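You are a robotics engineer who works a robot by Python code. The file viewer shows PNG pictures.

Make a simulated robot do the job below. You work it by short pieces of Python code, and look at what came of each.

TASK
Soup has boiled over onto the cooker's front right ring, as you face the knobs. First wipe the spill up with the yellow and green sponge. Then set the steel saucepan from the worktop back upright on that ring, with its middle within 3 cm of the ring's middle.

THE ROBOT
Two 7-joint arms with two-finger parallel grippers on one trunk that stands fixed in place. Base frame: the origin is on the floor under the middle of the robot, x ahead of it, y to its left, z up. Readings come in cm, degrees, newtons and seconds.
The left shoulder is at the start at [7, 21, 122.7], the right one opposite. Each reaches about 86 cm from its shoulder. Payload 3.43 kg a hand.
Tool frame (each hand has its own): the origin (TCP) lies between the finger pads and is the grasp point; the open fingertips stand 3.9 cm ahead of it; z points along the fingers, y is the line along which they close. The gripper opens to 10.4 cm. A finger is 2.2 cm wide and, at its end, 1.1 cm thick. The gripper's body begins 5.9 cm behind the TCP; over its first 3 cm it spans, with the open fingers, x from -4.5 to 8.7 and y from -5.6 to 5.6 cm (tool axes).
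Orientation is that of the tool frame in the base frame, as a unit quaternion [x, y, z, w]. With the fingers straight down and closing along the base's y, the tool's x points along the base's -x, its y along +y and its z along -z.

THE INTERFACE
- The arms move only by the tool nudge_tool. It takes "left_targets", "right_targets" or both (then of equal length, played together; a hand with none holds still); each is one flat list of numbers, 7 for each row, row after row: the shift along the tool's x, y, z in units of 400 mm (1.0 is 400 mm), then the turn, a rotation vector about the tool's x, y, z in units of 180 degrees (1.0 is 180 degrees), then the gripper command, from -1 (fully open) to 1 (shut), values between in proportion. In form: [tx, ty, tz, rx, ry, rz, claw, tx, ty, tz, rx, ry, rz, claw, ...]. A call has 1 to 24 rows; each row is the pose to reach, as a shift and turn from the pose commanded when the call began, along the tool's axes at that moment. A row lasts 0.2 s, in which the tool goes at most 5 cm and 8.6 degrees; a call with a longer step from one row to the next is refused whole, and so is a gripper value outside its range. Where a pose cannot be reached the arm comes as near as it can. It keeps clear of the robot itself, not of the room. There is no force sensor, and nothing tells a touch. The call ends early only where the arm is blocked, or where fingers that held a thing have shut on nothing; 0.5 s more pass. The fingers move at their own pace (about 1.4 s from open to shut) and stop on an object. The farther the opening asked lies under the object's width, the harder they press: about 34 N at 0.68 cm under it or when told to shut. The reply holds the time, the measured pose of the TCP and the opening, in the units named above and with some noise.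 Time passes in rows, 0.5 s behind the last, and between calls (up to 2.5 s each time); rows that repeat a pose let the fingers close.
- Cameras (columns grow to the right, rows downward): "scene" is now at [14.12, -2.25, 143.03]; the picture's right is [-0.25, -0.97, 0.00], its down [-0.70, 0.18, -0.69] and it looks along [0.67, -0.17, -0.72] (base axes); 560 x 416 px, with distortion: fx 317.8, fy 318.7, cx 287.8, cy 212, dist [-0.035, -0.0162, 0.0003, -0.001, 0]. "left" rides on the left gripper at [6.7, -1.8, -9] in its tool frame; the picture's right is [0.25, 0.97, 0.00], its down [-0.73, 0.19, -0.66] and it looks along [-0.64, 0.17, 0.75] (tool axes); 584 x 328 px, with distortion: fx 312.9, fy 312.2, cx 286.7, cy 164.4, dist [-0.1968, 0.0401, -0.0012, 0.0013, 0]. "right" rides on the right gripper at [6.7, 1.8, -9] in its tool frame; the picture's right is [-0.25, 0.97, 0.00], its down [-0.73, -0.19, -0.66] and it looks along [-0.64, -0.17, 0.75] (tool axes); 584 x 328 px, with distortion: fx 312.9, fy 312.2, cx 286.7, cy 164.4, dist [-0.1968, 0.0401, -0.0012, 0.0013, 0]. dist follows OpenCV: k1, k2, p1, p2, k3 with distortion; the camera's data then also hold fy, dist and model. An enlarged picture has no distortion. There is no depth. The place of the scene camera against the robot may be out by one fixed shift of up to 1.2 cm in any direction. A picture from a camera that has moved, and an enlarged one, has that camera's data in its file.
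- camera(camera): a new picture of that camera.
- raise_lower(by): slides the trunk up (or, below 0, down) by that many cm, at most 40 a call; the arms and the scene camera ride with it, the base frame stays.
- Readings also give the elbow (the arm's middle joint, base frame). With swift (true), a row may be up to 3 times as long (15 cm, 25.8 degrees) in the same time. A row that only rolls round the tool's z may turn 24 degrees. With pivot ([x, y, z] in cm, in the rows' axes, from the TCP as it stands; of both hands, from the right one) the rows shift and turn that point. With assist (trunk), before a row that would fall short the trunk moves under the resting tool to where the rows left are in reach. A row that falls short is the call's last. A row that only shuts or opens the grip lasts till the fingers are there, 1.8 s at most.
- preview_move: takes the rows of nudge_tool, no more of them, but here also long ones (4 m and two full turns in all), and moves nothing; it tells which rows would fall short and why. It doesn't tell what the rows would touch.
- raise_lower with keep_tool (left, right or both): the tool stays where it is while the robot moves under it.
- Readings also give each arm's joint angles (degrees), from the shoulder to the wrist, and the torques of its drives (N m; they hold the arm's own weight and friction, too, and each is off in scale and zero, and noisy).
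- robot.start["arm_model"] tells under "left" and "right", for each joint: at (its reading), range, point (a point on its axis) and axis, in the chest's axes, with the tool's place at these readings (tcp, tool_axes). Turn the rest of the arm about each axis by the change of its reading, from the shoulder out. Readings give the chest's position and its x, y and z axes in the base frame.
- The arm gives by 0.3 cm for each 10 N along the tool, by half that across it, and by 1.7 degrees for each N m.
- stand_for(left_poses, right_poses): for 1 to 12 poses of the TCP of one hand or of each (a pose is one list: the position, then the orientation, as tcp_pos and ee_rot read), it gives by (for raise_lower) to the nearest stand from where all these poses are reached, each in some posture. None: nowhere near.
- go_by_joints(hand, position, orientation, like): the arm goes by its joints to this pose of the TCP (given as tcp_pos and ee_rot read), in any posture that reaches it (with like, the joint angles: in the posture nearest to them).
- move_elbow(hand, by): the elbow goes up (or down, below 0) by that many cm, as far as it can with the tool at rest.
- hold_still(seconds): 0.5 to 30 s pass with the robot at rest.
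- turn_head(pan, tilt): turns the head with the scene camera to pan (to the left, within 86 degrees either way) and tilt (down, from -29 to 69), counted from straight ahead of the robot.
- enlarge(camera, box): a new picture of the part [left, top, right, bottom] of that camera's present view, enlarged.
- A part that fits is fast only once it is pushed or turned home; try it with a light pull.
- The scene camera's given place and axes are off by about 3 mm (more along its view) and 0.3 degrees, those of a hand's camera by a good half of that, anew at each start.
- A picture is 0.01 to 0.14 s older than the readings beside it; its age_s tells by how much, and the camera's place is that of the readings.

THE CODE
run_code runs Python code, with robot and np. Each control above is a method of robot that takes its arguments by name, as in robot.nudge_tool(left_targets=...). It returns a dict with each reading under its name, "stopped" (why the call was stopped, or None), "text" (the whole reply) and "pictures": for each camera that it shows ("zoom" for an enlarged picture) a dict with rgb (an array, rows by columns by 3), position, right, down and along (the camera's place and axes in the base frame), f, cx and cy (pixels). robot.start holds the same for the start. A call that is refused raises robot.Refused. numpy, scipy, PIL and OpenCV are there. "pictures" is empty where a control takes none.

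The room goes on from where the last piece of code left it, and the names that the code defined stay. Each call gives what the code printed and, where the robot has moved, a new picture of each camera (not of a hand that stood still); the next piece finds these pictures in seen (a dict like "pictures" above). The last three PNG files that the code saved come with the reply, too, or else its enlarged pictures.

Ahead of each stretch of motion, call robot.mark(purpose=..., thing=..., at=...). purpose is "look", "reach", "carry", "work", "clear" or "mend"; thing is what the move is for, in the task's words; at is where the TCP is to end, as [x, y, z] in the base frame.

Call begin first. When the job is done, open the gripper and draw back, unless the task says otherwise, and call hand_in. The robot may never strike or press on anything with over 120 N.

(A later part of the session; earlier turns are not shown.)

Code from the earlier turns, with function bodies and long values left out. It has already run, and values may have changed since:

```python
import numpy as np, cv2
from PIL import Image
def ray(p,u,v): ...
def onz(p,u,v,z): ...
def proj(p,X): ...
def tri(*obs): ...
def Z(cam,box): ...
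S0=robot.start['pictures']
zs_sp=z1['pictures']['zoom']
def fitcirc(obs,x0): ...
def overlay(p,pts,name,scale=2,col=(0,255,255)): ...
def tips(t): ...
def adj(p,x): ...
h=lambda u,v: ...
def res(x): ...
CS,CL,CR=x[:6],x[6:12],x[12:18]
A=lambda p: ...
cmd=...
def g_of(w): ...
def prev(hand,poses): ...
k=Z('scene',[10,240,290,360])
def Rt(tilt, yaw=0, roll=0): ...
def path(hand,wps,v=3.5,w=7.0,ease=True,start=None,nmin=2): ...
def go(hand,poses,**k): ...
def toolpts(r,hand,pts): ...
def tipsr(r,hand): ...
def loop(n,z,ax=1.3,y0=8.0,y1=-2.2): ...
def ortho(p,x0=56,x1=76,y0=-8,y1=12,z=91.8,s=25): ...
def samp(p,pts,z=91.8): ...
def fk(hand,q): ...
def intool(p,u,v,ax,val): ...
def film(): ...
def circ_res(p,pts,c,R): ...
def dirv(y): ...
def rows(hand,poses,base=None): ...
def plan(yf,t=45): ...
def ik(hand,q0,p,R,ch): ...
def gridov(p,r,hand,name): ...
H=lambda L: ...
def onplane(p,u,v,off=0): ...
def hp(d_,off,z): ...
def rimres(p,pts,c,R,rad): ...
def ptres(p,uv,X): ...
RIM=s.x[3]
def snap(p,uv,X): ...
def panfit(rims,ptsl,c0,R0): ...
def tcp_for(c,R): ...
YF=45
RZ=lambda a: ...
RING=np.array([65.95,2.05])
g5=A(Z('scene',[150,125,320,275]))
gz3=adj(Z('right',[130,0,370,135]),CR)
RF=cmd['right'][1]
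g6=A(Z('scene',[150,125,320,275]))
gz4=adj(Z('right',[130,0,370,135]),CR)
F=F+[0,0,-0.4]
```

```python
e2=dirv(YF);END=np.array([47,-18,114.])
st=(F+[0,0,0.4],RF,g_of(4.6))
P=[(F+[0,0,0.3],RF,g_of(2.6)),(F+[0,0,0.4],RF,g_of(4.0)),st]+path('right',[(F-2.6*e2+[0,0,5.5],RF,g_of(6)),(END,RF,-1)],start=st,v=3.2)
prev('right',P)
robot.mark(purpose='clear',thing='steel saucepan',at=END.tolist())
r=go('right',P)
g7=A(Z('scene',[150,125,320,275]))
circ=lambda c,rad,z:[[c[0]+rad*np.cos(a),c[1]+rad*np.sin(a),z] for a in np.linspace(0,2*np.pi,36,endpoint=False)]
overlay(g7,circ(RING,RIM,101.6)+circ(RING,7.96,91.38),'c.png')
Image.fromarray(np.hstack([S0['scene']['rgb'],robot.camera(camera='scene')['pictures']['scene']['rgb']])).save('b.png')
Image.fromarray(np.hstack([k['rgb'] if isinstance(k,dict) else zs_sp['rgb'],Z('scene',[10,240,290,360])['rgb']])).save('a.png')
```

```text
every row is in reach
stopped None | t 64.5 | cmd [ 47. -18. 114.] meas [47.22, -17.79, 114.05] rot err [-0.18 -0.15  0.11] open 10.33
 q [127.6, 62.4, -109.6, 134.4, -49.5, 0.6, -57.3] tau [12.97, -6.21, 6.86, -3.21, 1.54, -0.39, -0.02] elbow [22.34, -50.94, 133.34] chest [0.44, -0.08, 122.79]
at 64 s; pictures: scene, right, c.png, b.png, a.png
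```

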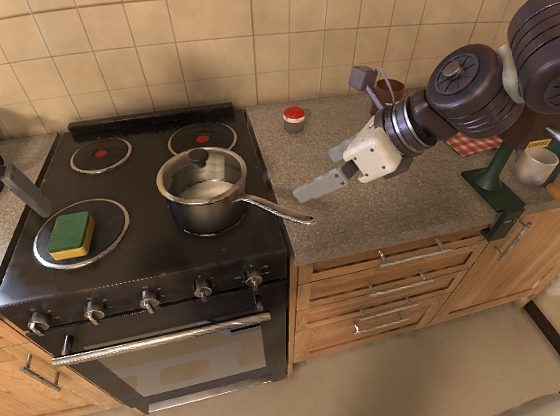

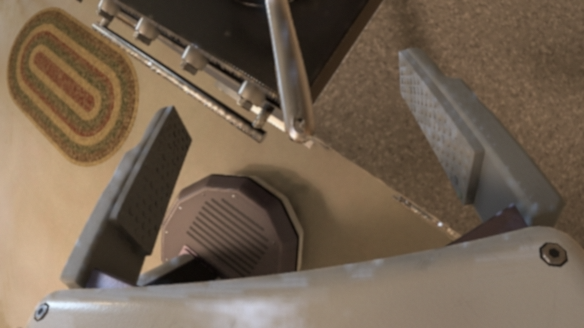

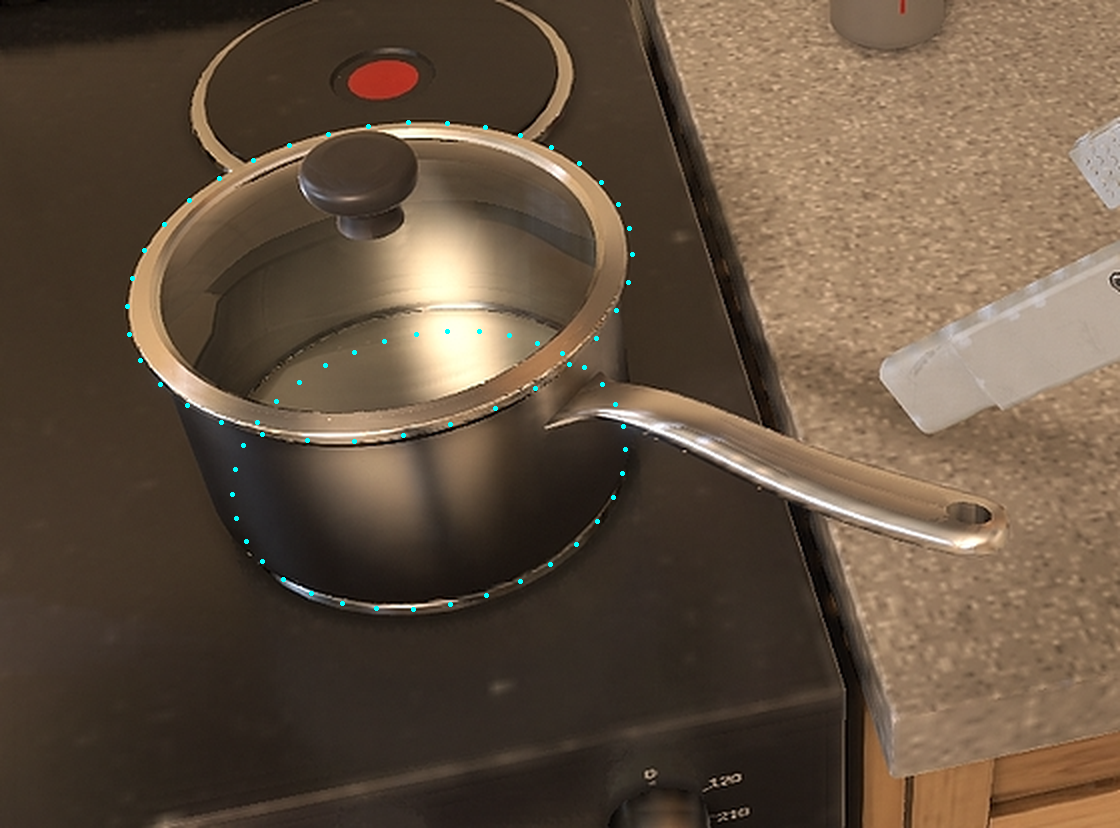

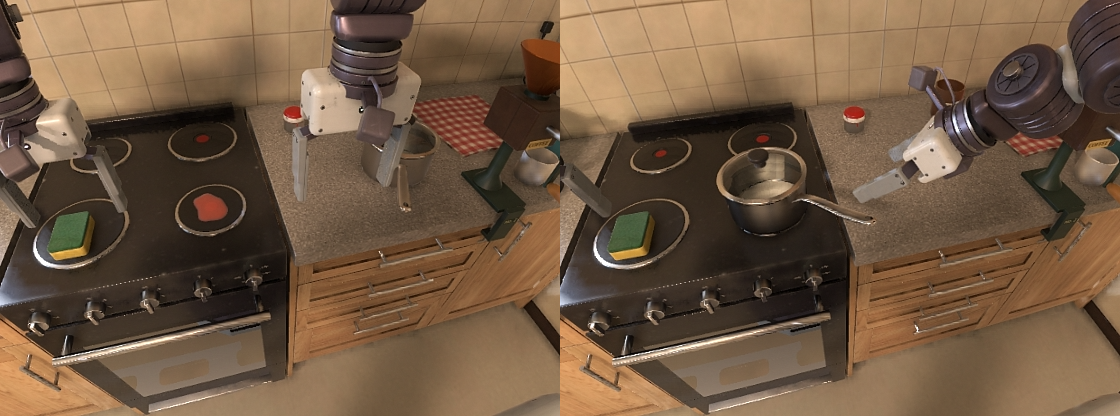

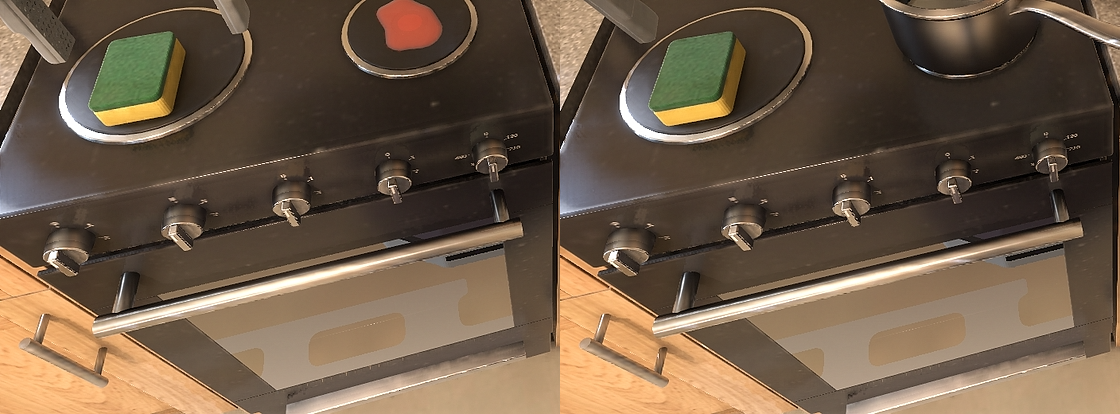

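Request:
hand_in()

```text
Handed in.
```

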